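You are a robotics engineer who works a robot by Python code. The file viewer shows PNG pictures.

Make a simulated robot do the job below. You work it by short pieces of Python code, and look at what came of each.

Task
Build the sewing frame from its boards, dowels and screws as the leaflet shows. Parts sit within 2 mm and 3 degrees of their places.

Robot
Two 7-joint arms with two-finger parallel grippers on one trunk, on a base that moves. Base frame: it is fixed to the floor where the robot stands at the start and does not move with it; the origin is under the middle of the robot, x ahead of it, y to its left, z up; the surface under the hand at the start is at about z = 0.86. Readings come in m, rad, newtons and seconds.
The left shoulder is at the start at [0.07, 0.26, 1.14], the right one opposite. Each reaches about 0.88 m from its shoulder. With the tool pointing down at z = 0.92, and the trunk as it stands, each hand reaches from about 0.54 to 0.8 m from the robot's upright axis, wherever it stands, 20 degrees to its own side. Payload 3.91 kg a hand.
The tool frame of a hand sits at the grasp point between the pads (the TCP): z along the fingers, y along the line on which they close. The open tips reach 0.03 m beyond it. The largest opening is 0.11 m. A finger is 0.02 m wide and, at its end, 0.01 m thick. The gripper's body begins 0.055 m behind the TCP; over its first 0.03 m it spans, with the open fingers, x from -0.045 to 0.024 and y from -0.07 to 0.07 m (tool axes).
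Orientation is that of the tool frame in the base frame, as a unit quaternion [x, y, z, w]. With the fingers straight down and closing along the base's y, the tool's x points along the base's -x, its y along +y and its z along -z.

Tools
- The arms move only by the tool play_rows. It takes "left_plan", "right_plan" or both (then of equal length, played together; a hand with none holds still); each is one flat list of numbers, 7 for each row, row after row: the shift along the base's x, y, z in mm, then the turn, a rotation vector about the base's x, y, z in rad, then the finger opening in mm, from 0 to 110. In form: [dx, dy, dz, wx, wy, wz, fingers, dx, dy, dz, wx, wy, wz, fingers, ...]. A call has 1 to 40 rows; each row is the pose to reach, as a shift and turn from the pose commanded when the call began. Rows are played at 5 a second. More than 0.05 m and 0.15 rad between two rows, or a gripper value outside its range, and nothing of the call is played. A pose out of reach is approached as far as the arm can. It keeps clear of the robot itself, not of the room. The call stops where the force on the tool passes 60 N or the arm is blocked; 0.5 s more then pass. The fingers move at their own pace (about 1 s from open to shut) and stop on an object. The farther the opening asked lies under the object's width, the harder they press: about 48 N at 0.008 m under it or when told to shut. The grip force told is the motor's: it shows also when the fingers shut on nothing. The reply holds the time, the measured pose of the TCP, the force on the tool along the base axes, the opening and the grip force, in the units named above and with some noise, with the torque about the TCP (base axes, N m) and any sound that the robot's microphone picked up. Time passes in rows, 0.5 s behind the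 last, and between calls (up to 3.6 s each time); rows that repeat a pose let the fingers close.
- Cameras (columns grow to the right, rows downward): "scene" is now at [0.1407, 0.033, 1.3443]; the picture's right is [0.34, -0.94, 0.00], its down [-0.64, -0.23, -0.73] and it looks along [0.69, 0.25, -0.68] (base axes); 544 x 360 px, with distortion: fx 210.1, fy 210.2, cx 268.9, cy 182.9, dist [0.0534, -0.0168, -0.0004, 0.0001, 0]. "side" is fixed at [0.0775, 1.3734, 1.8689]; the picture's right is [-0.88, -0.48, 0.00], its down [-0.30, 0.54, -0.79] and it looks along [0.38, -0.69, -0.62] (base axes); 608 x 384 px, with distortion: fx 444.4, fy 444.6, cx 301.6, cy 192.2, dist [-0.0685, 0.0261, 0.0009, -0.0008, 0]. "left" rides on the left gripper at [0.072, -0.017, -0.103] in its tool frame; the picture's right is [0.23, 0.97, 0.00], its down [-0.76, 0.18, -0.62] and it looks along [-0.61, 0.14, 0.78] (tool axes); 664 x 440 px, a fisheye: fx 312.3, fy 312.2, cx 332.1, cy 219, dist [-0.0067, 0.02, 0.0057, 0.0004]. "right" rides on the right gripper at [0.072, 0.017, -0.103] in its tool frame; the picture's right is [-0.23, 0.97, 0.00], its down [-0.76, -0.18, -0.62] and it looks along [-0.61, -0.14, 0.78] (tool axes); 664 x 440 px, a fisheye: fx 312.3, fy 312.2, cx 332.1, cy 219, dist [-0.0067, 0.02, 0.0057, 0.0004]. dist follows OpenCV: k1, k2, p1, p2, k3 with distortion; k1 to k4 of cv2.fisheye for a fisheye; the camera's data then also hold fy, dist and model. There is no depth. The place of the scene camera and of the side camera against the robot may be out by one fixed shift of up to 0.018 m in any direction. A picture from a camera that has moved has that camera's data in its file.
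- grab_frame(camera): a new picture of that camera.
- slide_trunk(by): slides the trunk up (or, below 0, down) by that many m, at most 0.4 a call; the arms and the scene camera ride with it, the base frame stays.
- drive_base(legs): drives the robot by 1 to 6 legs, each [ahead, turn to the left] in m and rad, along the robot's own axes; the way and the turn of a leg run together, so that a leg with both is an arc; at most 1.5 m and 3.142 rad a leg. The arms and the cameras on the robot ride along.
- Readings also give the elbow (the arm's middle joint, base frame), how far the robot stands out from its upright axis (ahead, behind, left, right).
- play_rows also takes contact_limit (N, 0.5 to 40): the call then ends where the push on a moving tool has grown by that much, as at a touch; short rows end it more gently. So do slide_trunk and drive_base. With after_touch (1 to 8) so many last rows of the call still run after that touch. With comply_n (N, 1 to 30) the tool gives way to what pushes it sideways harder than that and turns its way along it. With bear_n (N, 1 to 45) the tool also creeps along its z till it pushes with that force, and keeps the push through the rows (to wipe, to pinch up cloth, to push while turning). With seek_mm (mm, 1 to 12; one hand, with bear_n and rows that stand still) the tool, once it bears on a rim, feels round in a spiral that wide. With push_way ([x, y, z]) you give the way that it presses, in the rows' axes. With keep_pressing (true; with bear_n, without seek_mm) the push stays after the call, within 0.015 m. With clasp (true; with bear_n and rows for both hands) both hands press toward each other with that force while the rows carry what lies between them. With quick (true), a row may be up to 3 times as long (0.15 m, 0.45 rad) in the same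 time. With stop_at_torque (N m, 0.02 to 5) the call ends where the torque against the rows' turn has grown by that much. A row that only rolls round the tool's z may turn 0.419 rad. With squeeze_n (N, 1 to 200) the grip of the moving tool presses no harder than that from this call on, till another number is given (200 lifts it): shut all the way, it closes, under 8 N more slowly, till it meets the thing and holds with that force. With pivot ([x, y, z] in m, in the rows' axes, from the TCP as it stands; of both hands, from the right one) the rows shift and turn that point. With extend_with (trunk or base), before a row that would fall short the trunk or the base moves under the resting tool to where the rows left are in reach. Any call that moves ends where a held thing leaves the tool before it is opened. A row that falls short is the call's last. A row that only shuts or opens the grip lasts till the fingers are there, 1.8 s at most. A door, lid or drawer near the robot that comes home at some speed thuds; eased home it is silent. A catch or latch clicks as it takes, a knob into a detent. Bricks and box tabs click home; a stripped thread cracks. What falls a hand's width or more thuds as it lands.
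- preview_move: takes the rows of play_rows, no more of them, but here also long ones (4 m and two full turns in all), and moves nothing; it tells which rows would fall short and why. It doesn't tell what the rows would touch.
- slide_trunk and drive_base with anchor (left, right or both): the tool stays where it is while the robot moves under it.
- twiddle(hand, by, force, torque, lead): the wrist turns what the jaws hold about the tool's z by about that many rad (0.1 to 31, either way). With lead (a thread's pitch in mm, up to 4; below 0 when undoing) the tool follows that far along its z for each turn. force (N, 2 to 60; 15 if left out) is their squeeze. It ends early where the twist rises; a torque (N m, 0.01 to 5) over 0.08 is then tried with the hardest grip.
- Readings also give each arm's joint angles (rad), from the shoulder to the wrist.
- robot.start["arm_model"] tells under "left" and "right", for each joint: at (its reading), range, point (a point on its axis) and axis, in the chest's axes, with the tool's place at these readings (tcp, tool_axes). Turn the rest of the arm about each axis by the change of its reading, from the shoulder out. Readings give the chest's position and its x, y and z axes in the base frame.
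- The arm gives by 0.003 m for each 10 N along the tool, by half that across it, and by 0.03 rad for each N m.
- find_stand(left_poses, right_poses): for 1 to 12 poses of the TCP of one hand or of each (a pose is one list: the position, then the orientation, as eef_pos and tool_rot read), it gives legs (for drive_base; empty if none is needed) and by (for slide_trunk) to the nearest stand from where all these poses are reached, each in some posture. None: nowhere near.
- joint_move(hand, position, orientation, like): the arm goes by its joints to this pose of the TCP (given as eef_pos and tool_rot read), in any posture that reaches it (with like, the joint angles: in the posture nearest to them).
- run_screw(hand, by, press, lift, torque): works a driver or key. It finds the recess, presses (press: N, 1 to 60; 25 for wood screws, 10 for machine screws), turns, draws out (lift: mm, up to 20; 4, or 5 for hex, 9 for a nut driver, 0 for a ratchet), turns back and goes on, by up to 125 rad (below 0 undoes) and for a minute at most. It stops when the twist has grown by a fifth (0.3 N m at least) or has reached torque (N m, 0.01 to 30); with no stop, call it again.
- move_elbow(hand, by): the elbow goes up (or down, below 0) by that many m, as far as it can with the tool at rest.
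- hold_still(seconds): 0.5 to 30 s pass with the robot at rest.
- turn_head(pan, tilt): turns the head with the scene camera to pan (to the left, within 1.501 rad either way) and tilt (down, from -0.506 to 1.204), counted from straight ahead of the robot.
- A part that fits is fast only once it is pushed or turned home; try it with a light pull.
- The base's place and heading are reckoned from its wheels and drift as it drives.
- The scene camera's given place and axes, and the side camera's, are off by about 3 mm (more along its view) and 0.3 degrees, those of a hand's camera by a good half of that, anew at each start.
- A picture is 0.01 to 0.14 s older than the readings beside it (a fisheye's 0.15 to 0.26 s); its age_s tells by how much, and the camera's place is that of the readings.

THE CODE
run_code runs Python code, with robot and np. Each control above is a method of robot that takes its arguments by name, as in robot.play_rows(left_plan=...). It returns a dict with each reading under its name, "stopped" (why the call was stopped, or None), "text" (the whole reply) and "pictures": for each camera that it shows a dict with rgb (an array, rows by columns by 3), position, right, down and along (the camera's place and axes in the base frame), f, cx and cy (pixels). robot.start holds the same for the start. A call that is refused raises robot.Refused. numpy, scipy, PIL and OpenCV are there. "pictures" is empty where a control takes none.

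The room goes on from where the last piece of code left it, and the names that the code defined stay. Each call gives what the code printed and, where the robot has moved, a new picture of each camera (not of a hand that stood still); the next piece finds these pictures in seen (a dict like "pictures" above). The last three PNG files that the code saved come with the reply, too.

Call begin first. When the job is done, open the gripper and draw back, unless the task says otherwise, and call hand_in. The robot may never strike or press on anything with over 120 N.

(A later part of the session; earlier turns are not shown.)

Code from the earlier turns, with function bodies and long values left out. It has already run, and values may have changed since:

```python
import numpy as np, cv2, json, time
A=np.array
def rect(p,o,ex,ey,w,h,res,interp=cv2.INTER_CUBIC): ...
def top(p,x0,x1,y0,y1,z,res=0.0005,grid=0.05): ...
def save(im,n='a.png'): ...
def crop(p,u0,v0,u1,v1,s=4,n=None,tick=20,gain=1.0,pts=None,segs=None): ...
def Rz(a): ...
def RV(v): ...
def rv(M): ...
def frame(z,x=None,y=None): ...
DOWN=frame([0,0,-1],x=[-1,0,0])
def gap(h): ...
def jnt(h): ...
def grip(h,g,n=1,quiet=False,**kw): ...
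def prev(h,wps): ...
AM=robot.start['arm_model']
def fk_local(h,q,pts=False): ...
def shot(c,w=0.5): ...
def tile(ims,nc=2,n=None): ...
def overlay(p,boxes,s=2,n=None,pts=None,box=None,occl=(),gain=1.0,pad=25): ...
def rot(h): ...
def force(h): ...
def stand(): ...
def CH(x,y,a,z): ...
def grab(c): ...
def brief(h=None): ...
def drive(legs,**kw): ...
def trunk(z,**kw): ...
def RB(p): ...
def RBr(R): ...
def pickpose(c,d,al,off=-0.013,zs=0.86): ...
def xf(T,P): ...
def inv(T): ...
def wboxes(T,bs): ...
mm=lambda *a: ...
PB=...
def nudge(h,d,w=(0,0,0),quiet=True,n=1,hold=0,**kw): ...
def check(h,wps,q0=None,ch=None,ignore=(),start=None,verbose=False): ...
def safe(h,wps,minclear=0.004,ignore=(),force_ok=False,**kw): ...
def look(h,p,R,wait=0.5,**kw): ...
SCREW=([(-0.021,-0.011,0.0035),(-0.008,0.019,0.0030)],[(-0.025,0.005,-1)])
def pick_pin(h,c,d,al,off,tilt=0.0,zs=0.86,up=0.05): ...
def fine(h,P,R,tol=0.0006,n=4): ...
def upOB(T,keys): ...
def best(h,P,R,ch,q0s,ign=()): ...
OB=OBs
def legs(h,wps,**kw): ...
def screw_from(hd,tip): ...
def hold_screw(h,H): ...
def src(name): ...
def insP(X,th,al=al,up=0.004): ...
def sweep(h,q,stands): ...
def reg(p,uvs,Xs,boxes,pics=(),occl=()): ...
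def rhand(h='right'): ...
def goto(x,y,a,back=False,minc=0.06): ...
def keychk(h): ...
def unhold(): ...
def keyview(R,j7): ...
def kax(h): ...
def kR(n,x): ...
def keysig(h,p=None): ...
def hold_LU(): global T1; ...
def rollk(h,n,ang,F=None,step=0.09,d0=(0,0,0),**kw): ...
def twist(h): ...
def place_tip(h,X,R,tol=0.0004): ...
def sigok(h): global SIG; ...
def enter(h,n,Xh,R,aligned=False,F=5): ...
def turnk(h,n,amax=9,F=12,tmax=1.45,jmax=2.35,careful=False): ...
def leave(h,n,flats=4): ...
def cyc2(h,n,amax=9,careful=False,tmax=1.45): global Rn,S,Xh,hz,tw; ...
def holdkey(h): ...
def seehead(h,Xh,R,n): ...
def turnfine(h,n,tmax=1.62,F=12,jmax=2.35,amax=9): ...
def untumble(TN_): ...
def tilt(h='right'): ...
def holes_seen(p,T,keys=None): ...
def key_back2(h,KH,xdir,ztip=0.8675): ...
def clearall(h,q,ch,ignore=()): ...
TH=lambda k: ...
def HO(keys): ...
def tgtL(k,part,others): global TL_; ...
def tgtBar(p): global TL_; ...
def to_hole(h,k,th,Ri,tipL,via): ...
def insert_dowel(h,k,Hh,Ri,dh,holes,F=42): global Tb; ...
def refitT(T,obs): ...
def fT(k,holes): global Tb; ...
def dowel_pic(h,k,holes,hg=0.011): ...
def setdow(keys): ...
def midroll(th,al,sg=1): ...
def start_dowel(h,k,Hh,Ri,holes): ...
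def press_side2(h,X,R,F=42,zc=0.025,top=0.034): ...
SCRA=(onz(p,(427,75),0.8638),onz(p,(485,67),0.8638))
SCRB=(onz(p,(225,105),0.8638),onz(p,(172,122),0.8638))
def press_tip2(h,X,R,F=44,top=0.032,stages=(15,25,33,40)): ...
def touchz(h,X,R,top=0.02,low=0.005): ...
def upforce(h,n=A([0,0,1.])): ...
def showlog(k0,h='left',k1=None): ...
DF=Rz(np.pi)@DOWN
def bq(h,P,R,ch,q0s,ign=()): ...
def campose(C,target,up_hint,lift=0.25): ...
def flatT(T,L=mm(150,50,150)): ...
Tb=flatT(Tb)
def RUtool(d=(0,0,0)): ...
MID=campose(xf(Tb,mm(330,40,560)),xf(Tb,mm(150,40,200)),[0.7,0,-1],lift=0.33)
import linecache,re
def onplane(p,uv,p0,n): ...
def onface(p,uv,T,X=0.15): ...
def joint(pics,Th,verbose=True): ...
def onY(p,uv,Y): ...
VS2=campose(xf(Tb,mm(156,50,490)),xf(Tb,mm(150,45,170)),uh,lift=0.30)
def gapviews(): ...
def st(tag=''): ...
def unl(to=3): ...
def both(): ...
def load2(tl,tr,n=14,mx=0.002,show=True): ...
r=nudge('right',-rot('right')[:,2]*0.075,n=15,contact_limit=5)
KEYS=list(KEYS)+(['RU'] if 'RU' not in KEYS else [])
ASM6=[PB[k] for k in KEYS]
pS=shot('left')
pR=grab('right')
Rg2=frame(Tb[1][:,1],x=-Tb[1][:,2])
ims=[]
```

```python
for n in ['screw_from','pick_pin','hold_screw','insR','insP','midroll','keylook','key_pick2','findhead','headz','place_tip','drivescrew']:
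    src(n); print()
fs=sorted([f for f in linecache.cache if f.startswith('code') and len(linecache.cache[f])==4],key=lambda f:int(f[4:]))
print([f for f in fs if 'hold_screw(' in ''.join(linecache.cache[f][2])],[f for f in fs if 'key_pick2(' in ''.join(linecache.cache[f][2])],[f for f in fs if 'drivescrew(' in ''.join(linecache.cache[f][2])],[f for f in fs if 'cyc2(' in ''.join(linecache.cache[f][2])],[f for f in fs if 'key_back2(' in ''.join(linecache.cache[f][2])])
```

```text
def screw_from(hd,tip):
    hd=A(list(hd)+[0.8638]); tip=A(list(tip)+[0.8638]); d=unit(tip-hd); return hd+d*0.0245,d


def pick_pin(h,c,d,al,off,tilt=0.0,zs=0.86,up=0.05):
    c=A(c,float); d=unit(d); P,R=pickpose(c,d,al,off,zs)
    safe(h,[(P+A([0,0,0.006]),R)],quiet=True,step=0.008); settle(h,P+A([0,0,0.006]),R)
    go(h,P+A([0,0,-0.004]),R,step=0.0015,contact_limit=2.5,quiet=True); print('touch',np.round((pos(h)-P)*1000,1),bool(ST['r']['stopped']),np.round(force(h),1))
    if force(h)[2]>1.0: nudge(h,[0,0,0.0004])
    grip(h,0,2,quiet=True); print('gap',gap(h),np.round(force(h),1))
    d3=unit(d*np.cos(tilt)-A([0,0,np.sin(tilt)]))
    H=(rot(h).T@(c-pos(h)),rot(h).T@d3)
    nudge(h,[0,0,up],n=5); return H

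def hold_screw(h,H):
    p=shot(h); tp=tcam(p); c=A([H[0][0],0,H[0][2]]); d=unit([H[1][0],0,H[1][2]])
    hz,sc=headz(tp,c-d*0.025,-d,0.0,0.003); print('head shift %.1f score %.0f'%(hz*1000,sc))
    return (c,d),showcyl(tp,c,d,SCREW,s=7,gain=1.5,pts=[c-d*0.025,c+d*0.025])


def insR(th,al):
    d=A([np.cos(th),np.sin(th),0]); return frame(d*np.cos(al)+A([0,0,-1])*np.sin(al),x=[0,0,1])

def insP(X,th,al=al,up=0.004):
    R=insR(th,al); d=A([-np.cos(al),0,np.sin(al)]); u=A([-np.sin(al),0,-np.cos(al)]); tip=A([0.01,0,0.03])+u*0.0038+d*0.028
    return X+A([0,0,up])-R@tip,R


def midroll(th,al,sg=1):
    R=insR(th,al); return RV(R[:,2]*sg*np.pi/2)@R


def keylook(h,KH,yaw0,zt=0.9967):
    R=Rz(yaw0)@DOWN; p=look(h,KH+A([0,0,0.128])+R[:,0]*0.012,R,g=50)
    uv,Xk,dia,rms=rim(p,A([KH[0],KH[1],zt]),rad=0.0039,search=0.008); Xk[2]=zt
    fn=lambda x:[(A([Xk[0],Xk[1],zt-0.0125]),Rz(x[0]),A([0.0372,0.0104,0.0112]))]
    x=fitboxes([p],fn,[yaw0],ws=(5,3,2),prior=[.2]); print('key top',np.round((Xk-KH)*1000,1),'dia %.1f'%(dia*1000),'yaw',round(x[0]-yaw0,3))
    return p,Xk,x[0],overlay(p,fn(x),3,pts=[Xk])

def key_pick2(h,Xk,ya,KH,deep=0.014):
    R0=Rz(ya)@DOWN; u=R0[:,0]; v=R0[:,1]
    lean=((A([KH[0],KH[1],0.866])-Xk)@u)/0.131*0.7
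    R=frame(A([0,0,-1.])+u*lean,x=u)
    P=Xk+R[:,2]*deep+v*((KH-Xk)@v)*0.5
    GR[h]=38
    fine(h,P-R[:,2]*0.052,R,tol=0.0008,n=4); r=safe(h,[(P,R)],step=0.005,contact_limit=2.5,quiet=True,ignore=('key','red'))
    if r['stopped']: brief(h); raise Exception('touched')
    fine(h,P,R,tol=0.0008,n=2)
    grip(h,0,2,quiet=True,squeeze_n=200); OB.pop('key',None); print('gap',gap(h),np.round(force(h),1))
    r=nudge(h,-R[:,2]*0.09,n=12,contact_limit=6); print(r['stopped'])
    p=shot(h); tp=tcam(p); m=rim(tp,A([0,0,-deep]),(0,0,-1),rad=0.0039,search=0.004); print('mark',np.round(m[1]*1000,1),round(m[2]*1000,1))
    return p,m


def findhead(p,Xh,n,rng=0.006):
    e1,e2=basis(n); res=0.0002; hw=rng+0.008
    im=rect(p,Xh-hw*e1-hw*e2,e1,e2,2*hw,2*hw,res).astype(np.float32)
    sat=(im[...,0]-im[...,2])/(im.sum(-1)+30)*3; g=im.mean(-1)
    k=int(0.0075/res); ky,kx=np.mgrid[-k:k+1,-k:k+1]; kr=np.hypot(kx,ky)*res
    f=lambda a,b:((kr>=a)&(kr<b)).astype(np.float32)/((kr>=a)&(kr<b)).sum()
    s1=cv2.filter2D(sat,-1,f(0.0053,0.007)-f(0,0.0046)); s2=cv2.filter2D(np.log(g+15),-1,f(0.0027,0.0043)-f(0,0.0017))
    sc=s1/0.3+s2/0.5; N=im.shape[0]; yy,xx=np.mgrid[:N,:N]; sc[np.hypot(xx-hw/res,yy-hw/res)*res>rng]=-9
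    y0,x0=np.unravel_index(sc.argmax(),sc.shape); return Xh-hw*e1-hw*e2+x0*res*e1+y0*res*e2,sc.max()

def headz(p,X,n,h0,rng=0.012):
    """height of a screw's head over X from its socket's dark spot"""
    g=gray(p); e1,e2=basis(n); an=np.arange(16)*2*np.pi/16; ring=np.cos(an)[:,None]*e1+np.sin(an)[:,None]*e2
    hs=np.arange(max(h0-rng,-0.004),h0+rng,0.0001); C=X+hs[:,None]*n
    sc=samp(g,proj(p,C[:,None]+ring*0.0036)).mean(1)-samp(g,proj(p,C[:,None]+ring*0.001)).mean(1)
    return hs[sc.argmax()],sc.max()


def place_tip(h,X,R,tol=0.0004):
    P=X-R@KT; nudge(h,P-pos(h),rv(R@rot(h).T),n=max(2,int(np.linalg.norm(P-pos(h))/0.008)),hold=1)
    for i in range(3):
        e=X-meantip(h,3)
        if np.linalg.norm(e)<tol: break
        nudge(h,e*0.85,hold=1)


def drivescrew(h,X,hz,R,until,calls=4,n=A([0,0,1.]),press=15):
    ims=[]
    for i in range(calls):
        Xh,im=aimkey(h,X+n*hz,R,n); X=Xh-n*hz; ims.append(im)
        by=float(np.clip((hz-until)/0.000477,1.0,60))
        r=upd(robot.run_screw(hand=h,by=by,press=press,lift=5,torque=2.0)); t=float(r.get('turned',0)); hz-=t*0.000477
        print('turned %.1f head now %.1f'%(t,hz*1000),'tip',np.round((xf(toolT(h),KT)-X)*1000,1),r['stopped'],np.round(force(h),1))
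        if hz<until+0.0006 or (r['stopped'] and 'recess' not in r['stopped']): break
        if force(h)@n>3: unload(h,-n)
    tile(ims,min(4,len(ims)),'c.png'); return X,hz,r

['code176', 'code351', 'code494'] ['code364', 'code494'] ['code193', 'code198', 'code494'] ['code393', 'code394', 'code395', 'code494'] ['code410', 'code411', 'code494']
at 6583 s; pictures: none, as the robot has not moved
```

```python
XA=xf(Tb,mm(168,89.7,61)); XB_=xf(Tb,mm(168,28.8,301.7)); print(XA,XB_)
RSe=frame(Tb[1][:,2],x=Tb[1][:,1]);  PSe=xf(Tb,mm(159,62,5))      # end grip, camera toward +x
RSe2=frame(Tb[1][:,2],x=-Tb[1][:,1])
RSf=Rg2; PSf=xf(Tb,mm(159,10,130))
QLd=[A([1.9,0.3,-2.1,1.3,-1.2,0.5,j]) for j in (-0.5,)]
QR=[A([1.0,0.4,-1.6,1.8,0.8,-0.8,-0.9]),A([1.0,0.9,-1.57,1.8,0.1,0.3,-0.5]),A([1.2,1.0,-1.6,1.2,0,0.8,0.5]),A([1.2,1.0,-1.6,1.2,0,0.8,-2.0])]
for st_ in [(-0.40,-0.49,0.3),(-0.40,-0.35,0.1),(-0.42,-0.25,0.0),(-0.45,-0.15,-0.1),(-0.40,-0.15,-0.2),(-0.45,-0.05,-0.3),(-0.40,-0.05,-0.45),(-0.5,0.0,-0.4),(-0.535,0.096,-0.47)]:
    ch=CH(*st_,1.42); o=[]
    for X in (XA,XB_):
        o.append([round(float(bq('left',X+A([0,0,dz]),DF,ch,QLd)[1]),2) for dz in (0.107,0.16)])
    e=[round(float(bq('right',P,R,ch,QR)[1]),2) for P,R in ((PSe,RSe),(PSe,RSe2),(PSf,RSf))]
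    iA=[round(float(bq('right',*insP(XA,th,np.deg2rad(12)),ch,QR)[1]),2) for th in (1.1,1.5)]
    iB=[round(float(bq('right',*insP(XB_,th,np.deg2rad(12)),ch,QR)[1]),2) for th in (0,0.45)]
    print(st_,'left A,B',o,'steady end,end2,front',e,'insA',iA,'insB',iB)
```

```text
[ 0.1248 -0.189   1.1939] [0.0727 0.0538 1.1939]
(-0.4, -0.49, 0.3) left A,B [[0.2, 0.14], [0.19, 0.12]] steady end,end2,front [0.8, 0.59, -0.13] insA [0.67, 0.75] insB [-0.19, -0.12]
(-0.4, -0.35, 0.1) left A,B [[0.15, 0.09], [0.09, 0.02]] steady end,end2,front [0.75, 0.53, -0.07] insA [0.53, 0.74] insB [-0.14, -0.07]
(-0.42, -0.25, 0.0) left A,B [[0.13, 0.07], [0.09, 0.02]] steady end,end2,front [0.81, 0.52, -0.02] insA [0.52, 0.79] insB [-0.09, -0.01]
(-0.45, -0.15, -0.1) left A,B [[0.11, 0.04], [0.1, 0.03]] steady end,end2,front [0.99, 0.6, 0.14] insA [0.65, 0.92] insB [-0.03, 0.13]
(-0.4, -0.15, -0.2) left A,B [[0.11, 0.05], [0.07, 0.02]] steady end,end2,front [0.92, 0.58, 0.1] insA [0.57, 0.88] insB [-0.11, -0.01]
(-0.45, -0.05, -0.3) left A,B [[0.08, 0.02], [0.07, 0.02]] steady end,end2,front [0.84, 0.72, 0.29] insA [0.87, 0.79] insB [-0.05, 0.25]
(-0.4, -0.05, -0.45) left A,B [[0.07, 0.02], [0.06, 0.02]] steady end,end2,front [0.73, 0.69, 0.26] insA [0.83, 0.68] insB [-0.08, 0.12]
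(-0.5, 0.0, -0.4) left A,B [[0.07, 0.03], [0.06, 0.02]] steady end,end2,front [0.32, 0.14, 0.35] insA [0.75, 0.45] insB [0.03, 0.31]
(-0.535, 0.096, -0.47) left A,B [[-0.06, -0.07], [0.06, 0.02]] steady end,end2,front [-0.07, -0.07, 0.55] insA [0.55, -0.06] insB [0.2, 0.44]
at 6583 s; pictures: none, as the robot has not moved
```

```python
from scipy.optimize import minimize
def optq(h,P,R,ch,q0,roll=True):
    c,C=ch; pl=C.T@(A(P)-c); Rl=C.T@R; rg=A(AM[h]['range'])
    def eq(x):
        tp,tR=fk_local(h,x[:7])[:2]; return np.r_[pl-tp,0.3*rv(Rl@tR.T)]
    s=minimize(lambda x:-x[7],np.r_[q0,0],method='SLSQP',constraints=[{'type':'eq','fun':eq},{'type':'ineq','fun':lambda x:np.r_[x[:6]-rg[:6,0]-x[7],rg[:6,1]-x[:6]-x[7]]}],options=dict(maxiter=60))
    return s.x[:7],(s.x[7] if np.linalg.norm(eq(s.x))<1e-3 else -9)
for st_ in [(-0.40,-0.49,0.3),(-0.42,-0.25,0.0),(-0.36,-0.25,0.0),(-0.45,-0.15,-0.1),(-0.40,-0.15,-0.2),(-0.45,-0.05,-0.3),(-0.40,-0.05,-0.45)]:
    ch=CH(*st_,1.425); print(st_)
    for X in (XA,XB_):
        print('   ',[(lambda q,m:(np.round(q[:6],2).tolist(),round(float(m),2)))(*optq('left',X+A([0,0,dz]),DF,ch,QLd[0])) for dz in (0.107,0.16)])
```

```text
(-0.4, -0.49, 0.3)
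    [([2.15, 0.14, -2.21, 1.41, -1.11, 0.65], 0.35), ([2.24, 0.1, -2.25, 1.35, -1.15, 0.77], 0.32)]
    [([2.15, 0.5, -2.36, 1.25, -1.27, 0.62], 0.2), ([2.23, 0.44, -2.43, 1.17, -1.33, 0.74], 0.14)]
(-0.42, -0.25, 0.0)
    [([2.18, 0.04, -2.14, 1.54, -1.04, 0.63], 0.42), ([2.29, 0.02, -2.16, 1.49, -1.06, 0.76], 0.4)]
    [([2.32, 0.63, -2.27, 1.94, -1.17, 0.47], 0.3), ([2.44, 0.59, -2.3, 1.89, -1.2, 0.6], 0.27)]
(-0.36, -0.25, 0.0)
    [([2.24, 0.1, -2.09, 1.81, -0.99, 0.55], 0.48), ([2.35, 0.09, -2.09, 1.76, -0.99, 0.69], 0.47)]
    [([2.39, 0.71, -2.25, 2.19, -1.15, 0.43], 0.31), ([2.53, 0.68, -2.28, 2.13, -1.18, 0.58], 0.29)]
(-0.45, -0.15, -0.1)
    [([2.11, -0.1, -2.12, 1.25, -1.16, 0.69], 0.3), ([2.2, -0.13, -2.15, 1.19, -1.19, 0.83], 0.27)]
    [([2.29, 0.52, -2.22, 1.92, -1.12, 0.48], 0.34), ([2.4, 0.49, -2.25, 1.87, -1.15, 0.62], 0.32)]
(-0.4, -0.15, -0.2)
    [([2.21, 0.08, -2.12, 1.66, -1.02, 0.59], 0.44), ([2.31, 0.07, -2.14, 1.61, -1.04, 0.72], 0.43)]
    [([2.37, 0.72, -2.19, 2.23, -1.18, 0.43], 0.28), ([2.54, 0.67, -2.26, 2.18, -1.16, 0.58], 0.31)]
(-0.45, -0.05, -0.3)
    [([2.11, -0.08, -2.17, 1.22, -1.15, 0.71], 0.32), ([2.2, -0.12, -2.21, 1.15, -1.18, 0.85], 0.29)]
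    [([2.32, 0.56, -2.21, 2.05, -1.11, 0.46], 0.36), ([2.44, 0.53, -2.23, 2.0, -1.13, 0.6], 0.34)]
(-0.4, -0.05, -0.45)
    [([2.21, 0.15, -2.15, 1.67, -1.05, 0.58], 0.42), ([2.31, 0.14, -2.16, 1.62, -1.06, 0.71], 0.4)]
    [([2.57, 0.68, -2.44, 2.39, -0.96, 0.41], 0.13), ([2.69, 0.68, -2.38, 2.33, -1.03, 0.59], 0.18)]
at 6583 s; pictures: none, as the robot has not moved
```

```python
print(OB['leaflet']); src('pickpose'); src('alignR'); src('servo'); src('release_back'); src('homepose'); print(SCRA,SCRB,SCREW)
cA,dA=screw_from((0.2987,-0.812),(0.297,-0.7646)); cB,dB=screw_from((0.2848,-0.9628),(0.2832,-1.0116))
al15=np.deg2rad(15)
for st_ in [(-0.36,-0.88,0,1.32),(-0.30,-0.88,0,1.36),(-0.32,-0.80,-0.15,1.36),(-0.30,-0.70,-0.4,1.36)]:
    ch=CH(*st_); print(st_)
    print('  L',best('left',*pickpose(cA,dA,al15,-0.019),ch,[A([1.6,0.5,-2.1,1.3,-0.8,0.1,-2.0])],('table',)))
    print('  R',best('right',*pickpose(cB,dB,al15,-0.019),ch,[A([1.6,0.5,-2.1,1.3,-0.8,0.1,-2.0])],('table',)))
ch=CH(-0.40,-0.20,-0.1,1.42)
for th in (-1.0,-1.3,-1.57): print('LB',th,best('left',*insP(XB_,th,np.deg2rad(12)),ch,[A([1.3,1.2,-2,1.5,0.5,0.8,j]) for j in (-2,0,2)]))
for th in (1.0,1.3,1.57): print('RA',th,best('right',*insP(XA,th,np.deg2rad(12)),ch,[A([1.3,1.2,-2,1.5,0.5,0.8,j]) for j in (-2,0,2)]))
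```

```text
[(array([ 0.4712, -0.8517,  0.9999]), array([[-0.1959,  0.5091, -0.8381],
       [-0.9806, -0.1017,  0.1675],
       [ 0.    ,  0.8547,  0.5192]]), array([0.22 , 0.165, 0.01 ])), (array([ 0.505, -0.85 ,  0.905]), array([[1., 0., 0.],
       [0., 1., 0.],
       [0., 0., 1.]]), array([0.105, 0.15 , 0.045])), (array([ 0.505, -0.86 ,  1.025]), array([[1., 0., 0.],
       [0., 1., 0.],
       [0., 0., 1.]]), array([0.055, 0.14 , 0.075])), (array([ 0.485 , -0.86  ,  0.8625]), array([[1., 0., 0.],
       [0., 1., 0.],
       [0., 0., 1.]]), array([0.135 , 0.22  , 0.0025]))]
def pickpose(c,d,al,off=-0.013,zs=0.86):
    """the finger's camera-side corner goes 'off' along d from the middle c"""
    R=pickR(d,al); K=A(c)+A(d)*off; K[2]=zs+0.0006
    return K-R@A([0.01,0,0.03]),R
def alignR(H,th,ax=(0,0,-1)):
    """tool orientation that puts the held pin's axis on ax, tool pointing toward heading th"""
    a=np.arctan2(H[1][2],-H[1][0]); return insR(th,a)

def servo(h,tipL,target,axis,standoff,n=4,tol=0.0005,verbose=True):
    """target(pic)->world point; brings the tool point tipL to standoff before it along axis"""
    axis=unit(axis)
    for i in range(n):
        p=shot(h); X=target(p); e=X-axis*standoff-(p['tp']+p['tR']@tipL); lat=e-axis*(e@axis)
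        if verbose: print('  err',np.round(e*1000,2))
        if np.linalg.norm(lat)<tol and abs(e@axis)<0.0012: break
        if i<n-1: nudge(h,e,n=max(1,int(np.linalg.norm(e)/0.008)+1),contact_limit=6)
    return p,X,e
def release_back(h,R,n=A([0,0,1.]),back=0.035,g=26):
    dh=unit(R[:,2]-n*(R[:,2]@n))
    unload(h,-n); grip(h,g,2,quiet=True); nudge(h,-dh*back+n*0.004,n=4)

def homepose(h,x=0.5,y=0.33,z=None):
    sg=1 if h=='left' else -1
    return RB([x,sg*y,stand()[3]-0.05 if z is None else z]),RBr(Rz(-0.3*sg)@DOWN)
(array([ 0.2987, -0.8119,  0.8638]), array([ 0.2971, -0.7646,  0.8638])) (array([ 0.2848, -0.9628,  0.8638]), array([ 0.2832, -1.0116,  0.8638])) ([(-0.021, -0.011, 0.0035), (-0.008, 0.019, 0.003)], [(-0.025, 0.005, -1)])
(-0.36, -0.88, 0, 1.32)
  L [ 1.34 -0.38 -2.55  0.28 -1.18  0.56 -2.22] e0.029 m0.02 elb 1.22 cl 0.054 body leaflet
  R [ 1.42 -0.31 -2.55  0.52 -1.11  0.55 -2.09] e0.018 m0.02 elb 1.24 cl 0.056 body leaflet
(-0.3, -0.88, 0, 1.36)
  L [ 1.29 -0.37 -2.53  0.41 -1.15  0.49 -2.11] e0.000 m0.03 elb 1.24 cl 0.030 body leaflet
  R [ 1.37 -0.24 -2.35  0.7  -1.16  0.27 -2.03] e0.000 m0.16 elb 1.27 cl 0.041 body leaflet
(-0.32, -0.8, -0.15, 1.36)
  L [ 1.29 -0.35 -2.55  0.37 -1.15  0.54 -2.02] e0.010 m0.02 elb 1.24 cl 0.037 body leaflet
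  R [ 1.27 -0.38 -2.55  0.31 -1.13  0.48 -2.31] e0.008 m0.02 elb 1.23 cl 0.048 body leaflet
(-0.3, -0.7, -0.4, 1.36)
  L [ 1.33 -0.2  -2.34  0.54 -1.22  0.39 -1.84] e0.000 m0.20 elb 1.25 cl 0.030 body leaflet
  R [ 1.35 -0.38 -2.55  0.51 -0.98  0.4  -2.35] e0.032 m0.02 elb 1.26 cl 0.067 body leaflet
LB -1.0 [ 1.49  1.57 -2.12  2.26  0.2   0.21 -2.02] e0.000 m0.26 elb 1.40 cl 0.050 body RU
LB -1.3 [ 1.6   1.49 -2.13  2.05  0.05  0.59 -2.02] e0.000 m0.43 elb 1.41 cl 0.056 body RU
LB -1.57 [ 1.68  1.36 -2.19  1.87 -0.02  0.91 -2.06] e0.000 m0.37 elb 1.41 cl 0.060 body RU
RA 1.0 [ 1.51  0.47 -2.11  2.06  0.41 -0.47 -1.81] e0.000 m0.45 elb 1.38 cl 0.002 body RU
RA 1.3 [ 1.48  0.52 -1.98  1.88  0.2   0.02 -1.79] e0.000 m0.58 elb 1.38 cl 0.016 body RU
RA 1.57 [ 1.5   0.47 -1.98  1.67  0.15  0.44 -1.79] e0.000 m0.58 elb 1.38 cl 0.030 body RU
at 6583 s; pictures: none, as the robot has not moved
```

```python
q0=A([1.4,0.0,-2.2,0.9,-1.0,0.3,-2.0])
for st_ in [(-0.27,-0.88,0,1.33),(-0.27,-0.82,-0.1,1.33),(-0.27,-0.85,0,1.28),(-0.30,-0.85,0,1.28),(-0.30,-0.85,-0.2,1.30),(-0.30,-0.85,0.2,1.30),(-0.32,-0.85,-0.3,1.30),(-0.32,-0.85,0.3,1.30)]:
    ch=CH(*st_); o=[]
    for h,c,d in (('left',cA,dA),('right',cB,dB)):
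        P,R=pickpose(c,d,al15,-0.019); q,m=optq(h,P,R,ch,q0); q2,m2=optq(h,P+A([0,0,0.08]),R,ch,q0); o.append((np.round(q,2).tolist(),round(float(m),2),round(float(m2),2)))
    print(st_,o)
```

```text
(-0.27, -0.88, 0, 1.33) [([1.43, -0.2, -2.19, 0.87, -1.26, 0.15, -1.97], 0.2, 0.23), ([1.47, -0.14, -2.23, 1.05, -1.21, 0.15, -1.86], 0.26, 0.28)]
(-0.27, -0.82, -0.1, 1.33) [([1.42, -0.21, -2.19, 0.84, -1.28, 0.18, -1.89], 0.19, 0.23), ([1.46, -0.14, -2.23, 1.01, -1.2, 0.13, -1.99], 0.26, 0.28)]
(-0.27, -0.85, 0, 1.28) [([1.52, -0.25, -2.18, 0.9, -1.32, 0.23, -1.93], 0.15, 0.17), ([1.62, -0.05, -2.27, 1.28, -1.17, 0.19, -1.77], 0.3, 0.29)]
(-0.3, -0.85, 0, 1.28) [([1.49, -0.35, -2.35, 0.63, -1.28, 0.42, -2.06], 0.05, 0.11), ([1.6, -0.09, -2.28, 1.09, -1.19, 0.26, -1.9], 0.28, 0.27)]
(-0.3, -0.85, -0.2, 1.3) [([1.56, 0.0, -2.28, 1.11, -1.18, 0.24, -1.76], 0.29, 0.27), ([1.47, -0.5, -2.66, 0.59, -1.05, 0.63, -2.03], -0.1, -0.02)]
(-0.3, -0.85, 0.2, 1.3) [([1.35, -0.68, -3.33, 0.38, -0.4, 1.12, -1.39], -0.77, -0.42), ([1.59, 0.21, -2.26, 1.38, -1.16, 0.11, -1.73], 0.31, 0.28)]
(-0.32, -0.85, -0.3, 1.3) [([1.57, 0.14, -2.27, 1.17, -1.17, 0.21, -1.75], 0.29, 0.27), ([1.33, -0.65, -3.39, 0.33, -0.33, 1.13, -1.45], -0.83, -0.46)]
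(-0.32, -0.85, 0.3, 1.3) [([1.25, -0.71, -3.6, 0.15, 0.03, 1.25, -1.06], -9.0, -9.0), ([1.6, 0.35, -2.26, 1.42, -1.16, 0.08, -1.73], 0.31, 0.27)]
at 6583 s; pictures: none, as the robot has not moved
```

```python
def tpose(h,z=None,x=0.45,y=0.36):
    sg=1 if h=='left' else -1; return RB([x,sg*y,stand()[3]-0.09 if z is None else z]),RBr(DF)
Pr,Rr_=tpose('right'); print(Pr)
W=[(A([-0.10,-0.28,1.28]),Rg2),(A([-0.20,-0.42,1.30]),RBr(frame([0.7,0,-0.7],x=[0.5,-0.7,0.5]))),(Pr,Rr_)]
print(check('right',W),prev('right',W)); legs('right',W,g=30)
Pl,Rl_=tpose('left'); print(check('left',[(Pl,Rl_)])); legs('left',[(Pl,Rl_)],g=30)
goto(-0.56,-0.80,-0.2,minc=0.06)
```

```text
[-0.2992 -0.4281  1.3135]
{'clear': 0.132, 'part': 'body', 'what': 'RU', 'err': 0.0, 'elbow': 1.137, 'q': array([ 2.4 ,  0.82, -2.19,  2.03, -1.37,  0.5 , -0.48]), 'tight': []} every row is in reach
{'clear': 0.186, 'part': 'body', 'what': 'RU', 'err': 0.0, 'elbow': 1.456, 'q': array([ 2.34,  0.85, -2.08,  2.03, -1.45,  0.48, -0.49]), 'tight': [(5, 0.01)]}
[[0.0, -1.12], [0.9, 0.0], [0.0, 1.4]] ((0.175, 'body', 'RU', array([-0.54,  0.1 , -0.72,  1.4 ])), (0.354, 'body', 'RU', array([-0.54,  0.1 , -0.47,  1.4 ])))
stand [-0.5876 -0.7937 -0.1958  1.4058] None
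at 6605 s; pictures: scene, right, left, side
```

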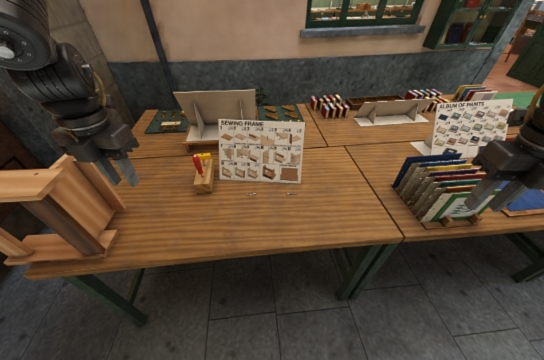

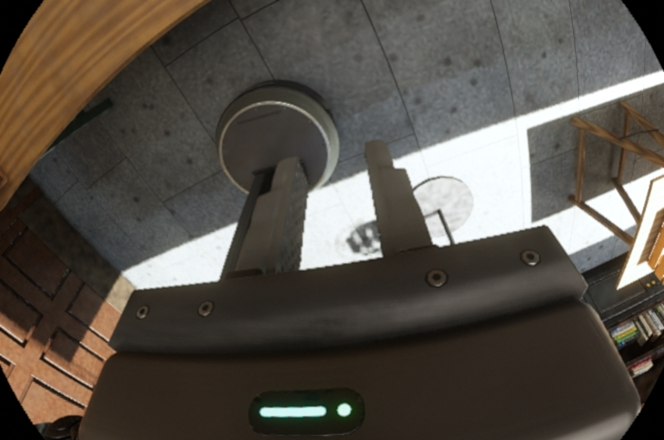

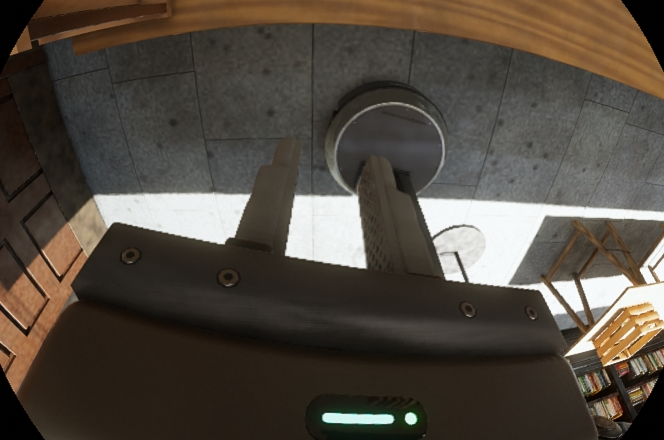

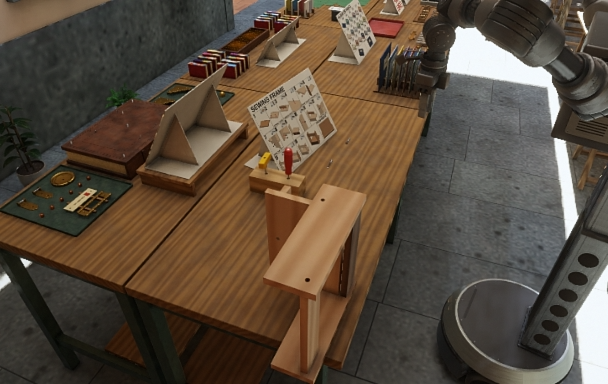

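```python
s=stand(); route=[(s[0]+t*np.cos(s[2]),s[1]+t*np.sin(s[2]),s[2],s[3]) for t in np.linspace(0,0.26,6)]
sw=sweep('left',A(jnt('left')),route),sweep('right',A(jnt('right')),route); print(sw); assert min(sw[0][0],sw[1][0])>0.06
drive([[0.24,0]])
Rv=Rz(np.pi)@DOWN; Rv=RV(A([0,-0.35,0]))@Rv
Pv=A([0.20,-0.68,1.22]); print(check('left',[(Pv,Rv)]))
p=look('left',Pv,Rv,g=100)
save(overlay(p,OB['table']+OB['block']+wboxes(Tb,ASM6),s=2,box=(0,0,664,300),pts=[SCRA[0],SCRA[1],SCRB[0],SCRB[1]]),'a.png')
```

```text
((0.289, 'body', 'RU', array([-0.59, -0.79, -0.2 ,  1.41])), (0.27, 'body', 'rack', array([-0.33, -0.84, -0.2 ,  1.41])))
stand [-0.3548 -0.8375 -0.1967  1.4053] None
{'clear': 0.268, 'part': 'body', 'what': 'red', 'err': 0.0, 'elbow': 1.571, 'q': array([ 2.15,  0.58, -2.19,  2.16, -1.12, -0.1 ,  0.11]), 'tight': []}
at 6610 s; pictures: scene, right, left, side, a.png
```

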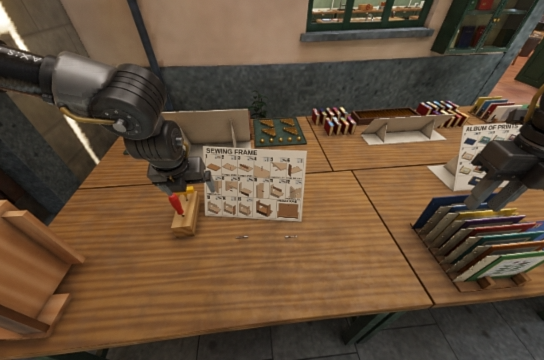

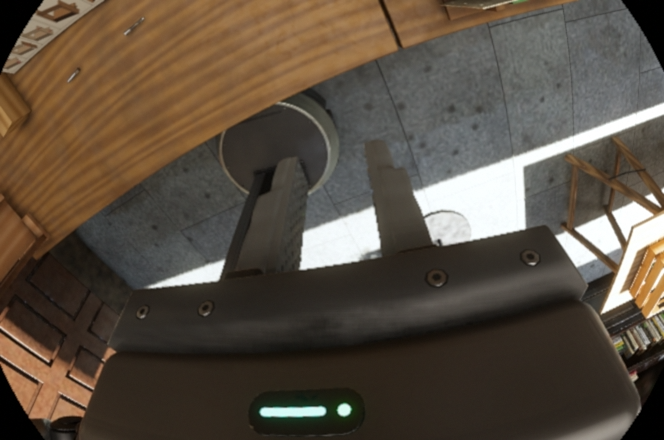

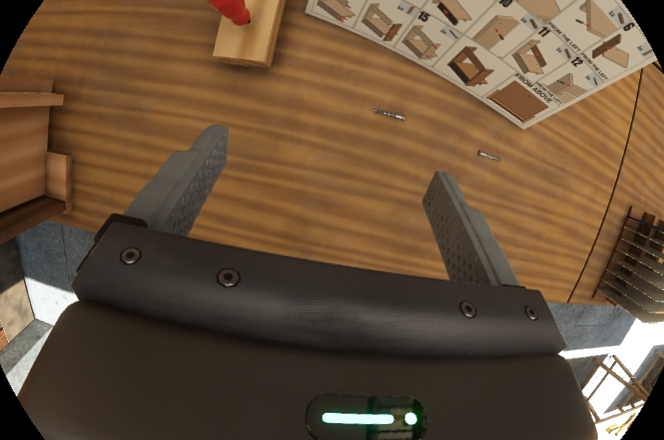

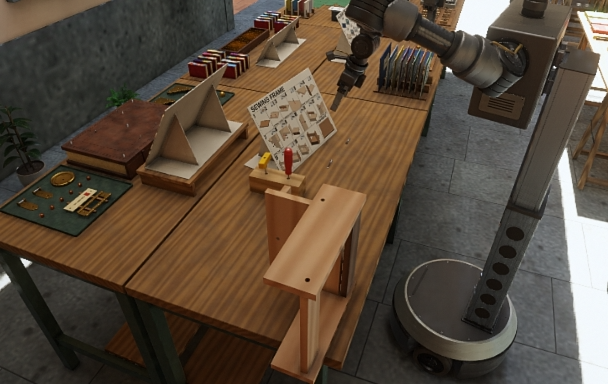

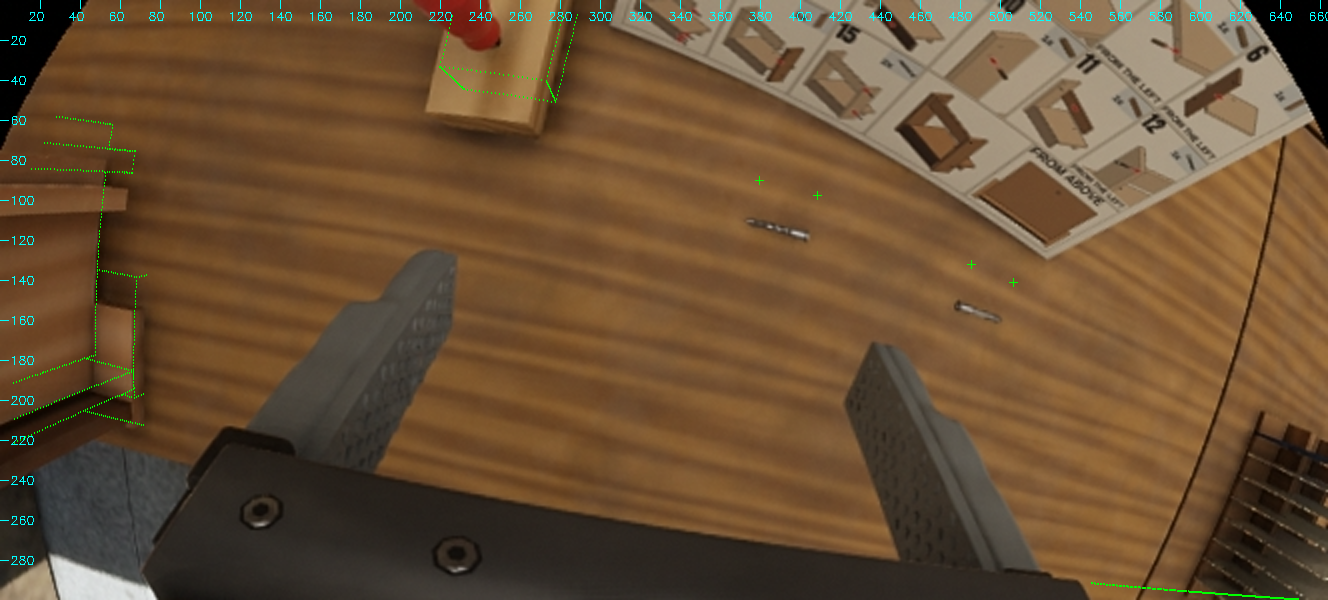

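```python
print(OB['block'])
reg(p,[(213,55),(266,61.5),(388.5,114.5),(488.5,155.5)],[[0.324,-0.53,0.929],[0.324,-0.602,0.929],(SCRA[0]+SCRA[1])/2,(SCRB[0]+SCRB[1])/2],OB['block']+OB['table']+wboxes(Tb,[PB['foot'],PB['LU']]),occl=rhand('left')+wboxes(Tb,[PB['base'],PB['dark']])+OB['red'])
save(overlay(p,OB['table']+OB['block']+wboxes(Tb,ASM6),s=2,box=(0,0,664,300),pts=[SCRA[0],SCRA[1],SCRB[0],SCRB[1]]),'a.png')
lc,lR,lh=OB['leaflet'][0]; tgt=lc-lR[:,1]*0.10
V=campose(tgt+lR[:,2]*0.26+A([0,0.05,0.03]),tgt,[1,0,1],lift=0.33); print(np.round(V[0],3),check('left',[V]))
```

```text
[(array([ 0.4195, -0.566 ,  0.895 ]), array([[1., 0., 0.],
       [0., 1., 0.],
       [0., 0., 1.]]), array([0.0955, 0.036 , 0.035 ]))]
coarse [-33.1   2.6   0. ] -0.85
n [221] med 0.32 in 0.73
[-0.006   0.0003  0.0007]
stand [-0.3143 -0.8497 -0.1825  1.4053]
[ 0.273 -0.789  0.983] {'clear': 0.094, 'part': 'body', 'what': 'table', 'err': 0.0039, 'elbow': 1.21, 'q': array([ 1.07,  0.35, -2.51,  1.6 ,  1.46, -1.05, -2.09]), 'tight': [(3, 0.01), (5, 0.01)]}
at 6610 s; pictures: a.png
```

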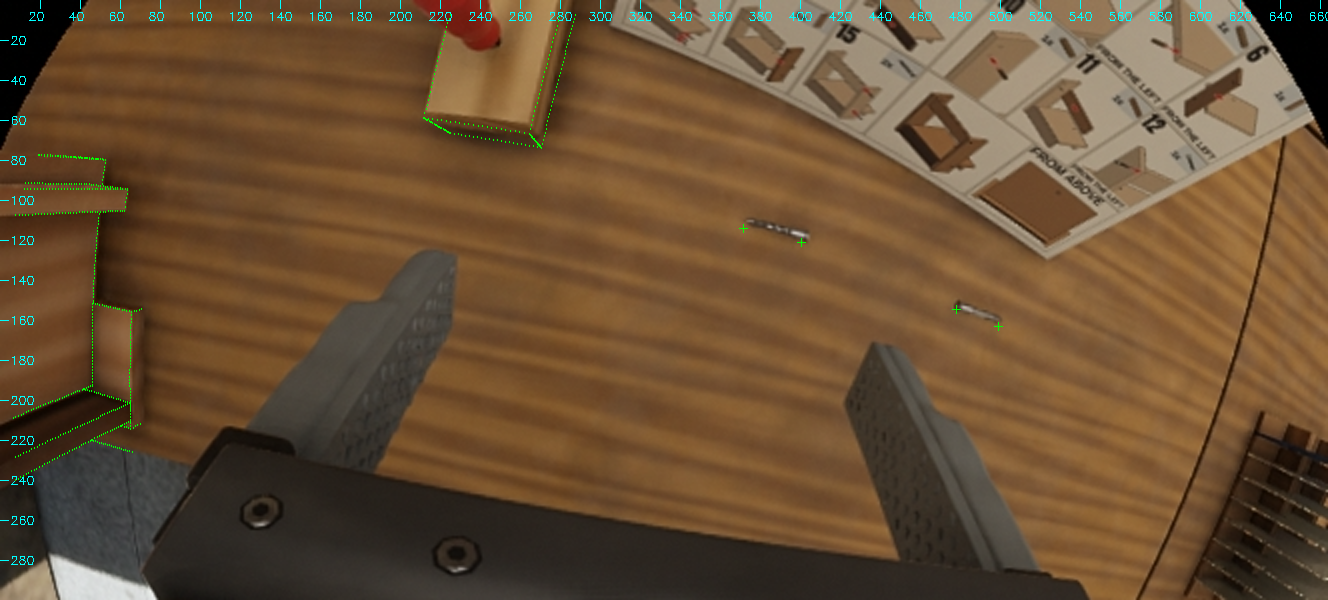

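```python
Rv=RV(A([0,-0.95,0]))@DF; Pv=A([0.31,-0.83,1.05]); print(check('left',[(Pv,Rv)]))
p=look('left',Pv,Rv,g=110)
im=rect(p,lc-lR[:,0]*0.22+lR[:,1]*0.165+lR[:,2]*0.0,lR[:,0],-lR[:,1],0.44,0.33,0.0004)
save(im,'a.png')
```

```text
{'clear': 0.172, 'part': 'body', 'what': 'leaflet', 'err': 0.0, 'elbow': 1.399, 'q': array([ 1.61,  0.01, -2.36,  1.7 , -1.15, -0.95,  0.46]), 'tight': []}
at 6613 s; pictures: scene, left, side, a.png
```

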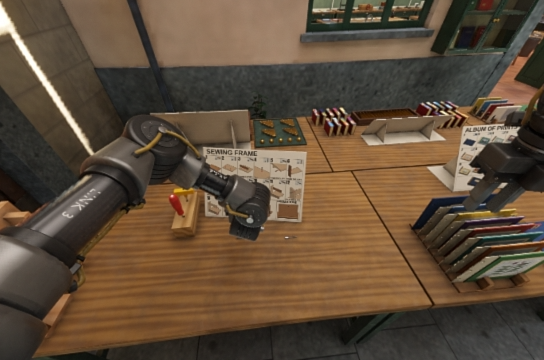

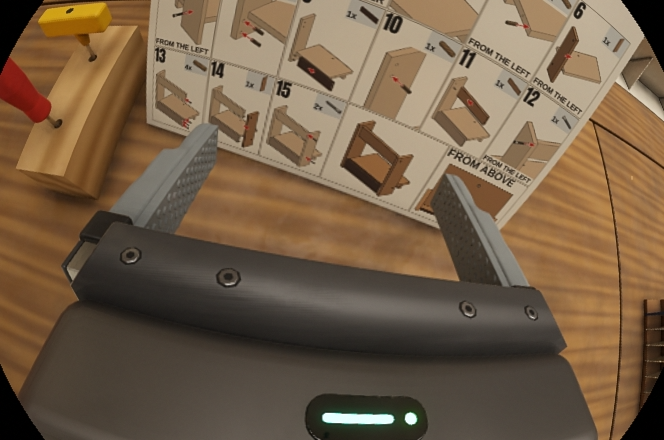

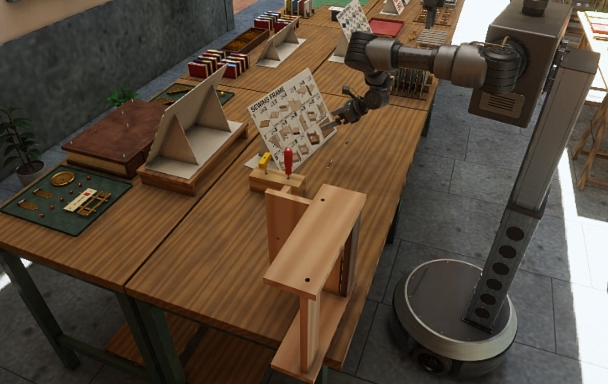

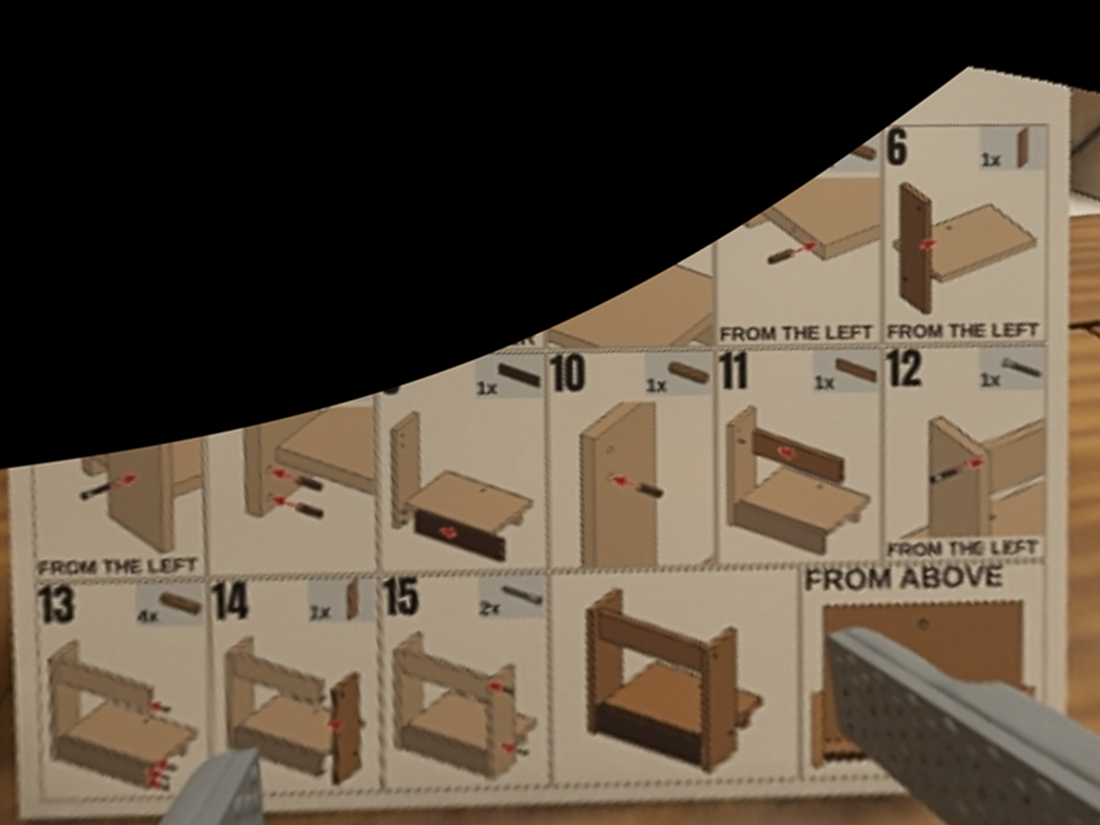

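```python
legs('left',[(A([0.24,-0.78,1.15]),DF)],g=24)
s=stand(); route=[(s[0],s[1],s[2],z) for z in np.linspace(s[3],1.31,3)]; print(sweep('left',A(jnt('left')),route),sweep('right',A(jnt('right')),route))
trunk(1.31)
cA,dA=screw_from((0.3025,-0.816),(0.301,-0.768)); P,R=pickpose(cA,dA,al15,-0.019)
W=[(A([0.28,-0.79,1.02]),Rz(-0.8)@DF),(P+A([0,-0.02,0.05]),R)]; print(check('left',W),prev('left',W))
legs('left',W); p=shot('left'); brief('left')
save(top(p,0.27,0.33,-0.835,-0.745,0.8638,res=0.0001,grid=0.01),'a.png')
```

```text
(0.118, 'camera', 'leaflet', array([-0.31, -0.85, -0.18,  1.31])) (0.183, 'body', 'rack', array([-0.31, -0.85, -0.18,  1.31]))
stand [-0.3134 -0.8512 -0.1824  1.3132] None
{'clear': 0.047, 'part': 'body', 'what': 'leaflet', 'err': 0.0, 'elbow': 1.324, 'q': array([ 1.66, -0.14, -2.48,  1.04, -1.05,  0.48, -1.72]), 'tight': []} every row is in reach
left p [ 0.3009 -0.8291  0.9411] z [-0.008  0.258 -0.966] x [ 0.033 -0.965 -0.258] gap 0.0236 0.1 F [ 0.1 -0.1  0. ] T [-0.   -0.02  0.01] j [ 1.62 -0.11 -2.36  1.   -1.16  0.4  -1.79]
at 6622 s; pictures: scene, right, left, side, a.png
```

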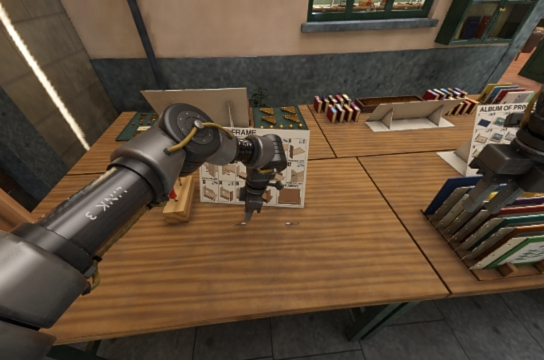

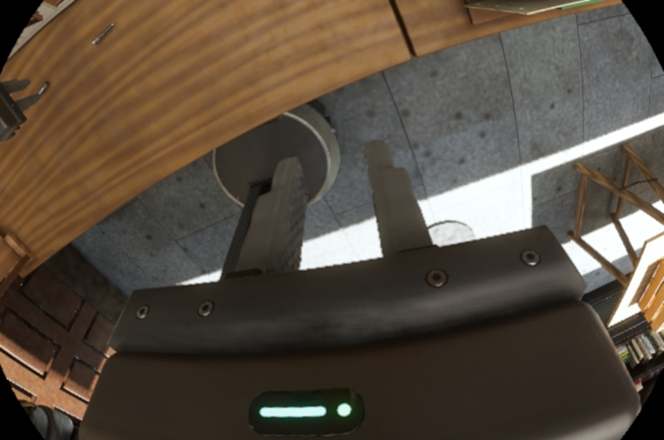

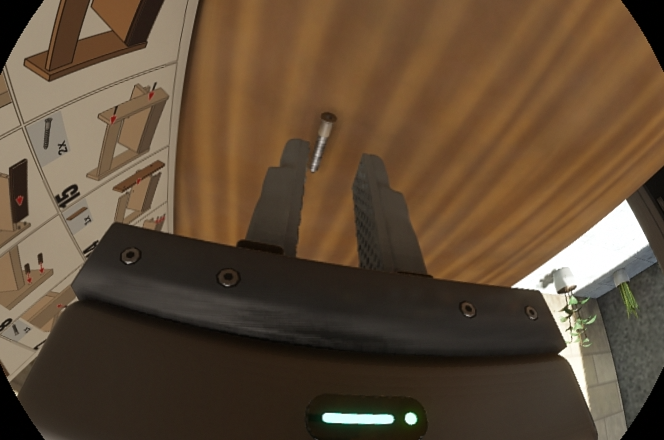

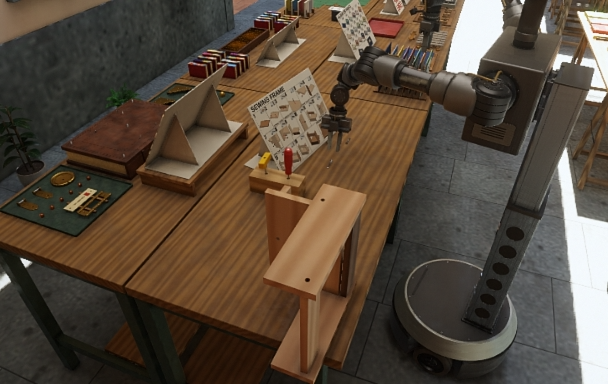

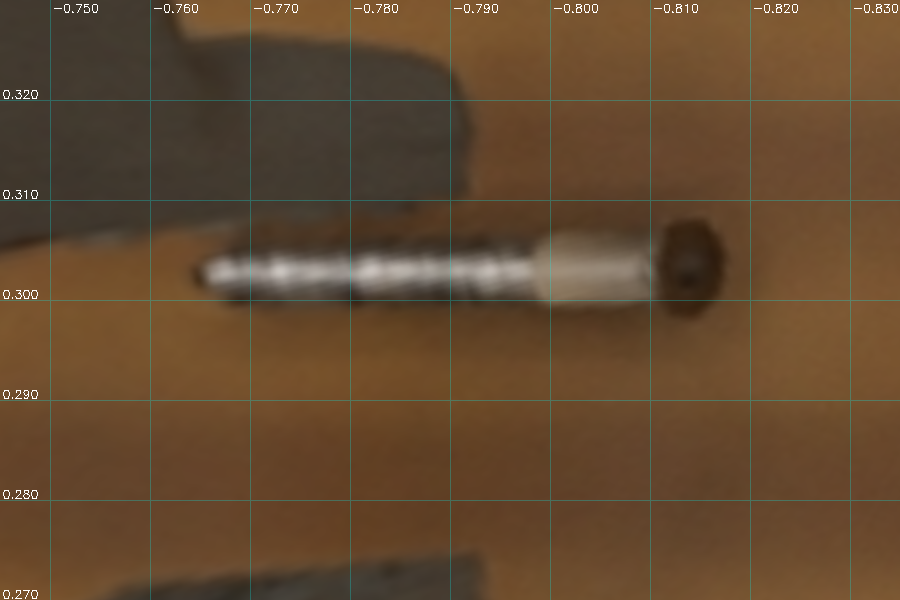

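```python
cA,dA=screw_from((0.3032,-0.8143),(0.3025,-0.765)); P,R=pickpose(cA,dA,al15,-0.019)
safe('left',[(P+A([0,0,0.02]),R)],quiet=True)
H=pick_pin('left',cA,dA,al15,-0.019,tilt=np.deg2rad(2.6)); HSL,im=hold_screw('left',H); save(im,'a.png'); print(HSL,gap('left')); brief('left')
```

```text
touch [ 0.3 -0.  -1.3] True [-0.6  0.2  0.4]
gap 0.0055 [0.4 0.1 0.7]
head shift 2.9 score 15
(array([-0.0097,  0.    ,  0.0307]), array([-0.9533,  0.    ,  0.302 ])) 0.0055
left p [ 0.3035 -0.8057  0.941 ] z [-0.006  0.258 -0.966] x [ 0.017 -0.966 -0.258] gap 0.0055 48.2 F [ 0.1  0.1 -0. ] T [-0.   -0.02 -0.05] j [ 1.6  -0.02 -2.24  1.03 -1.25  0.29 -1.87]
at 6629 s; pictures: scene, left, side, a.png
```

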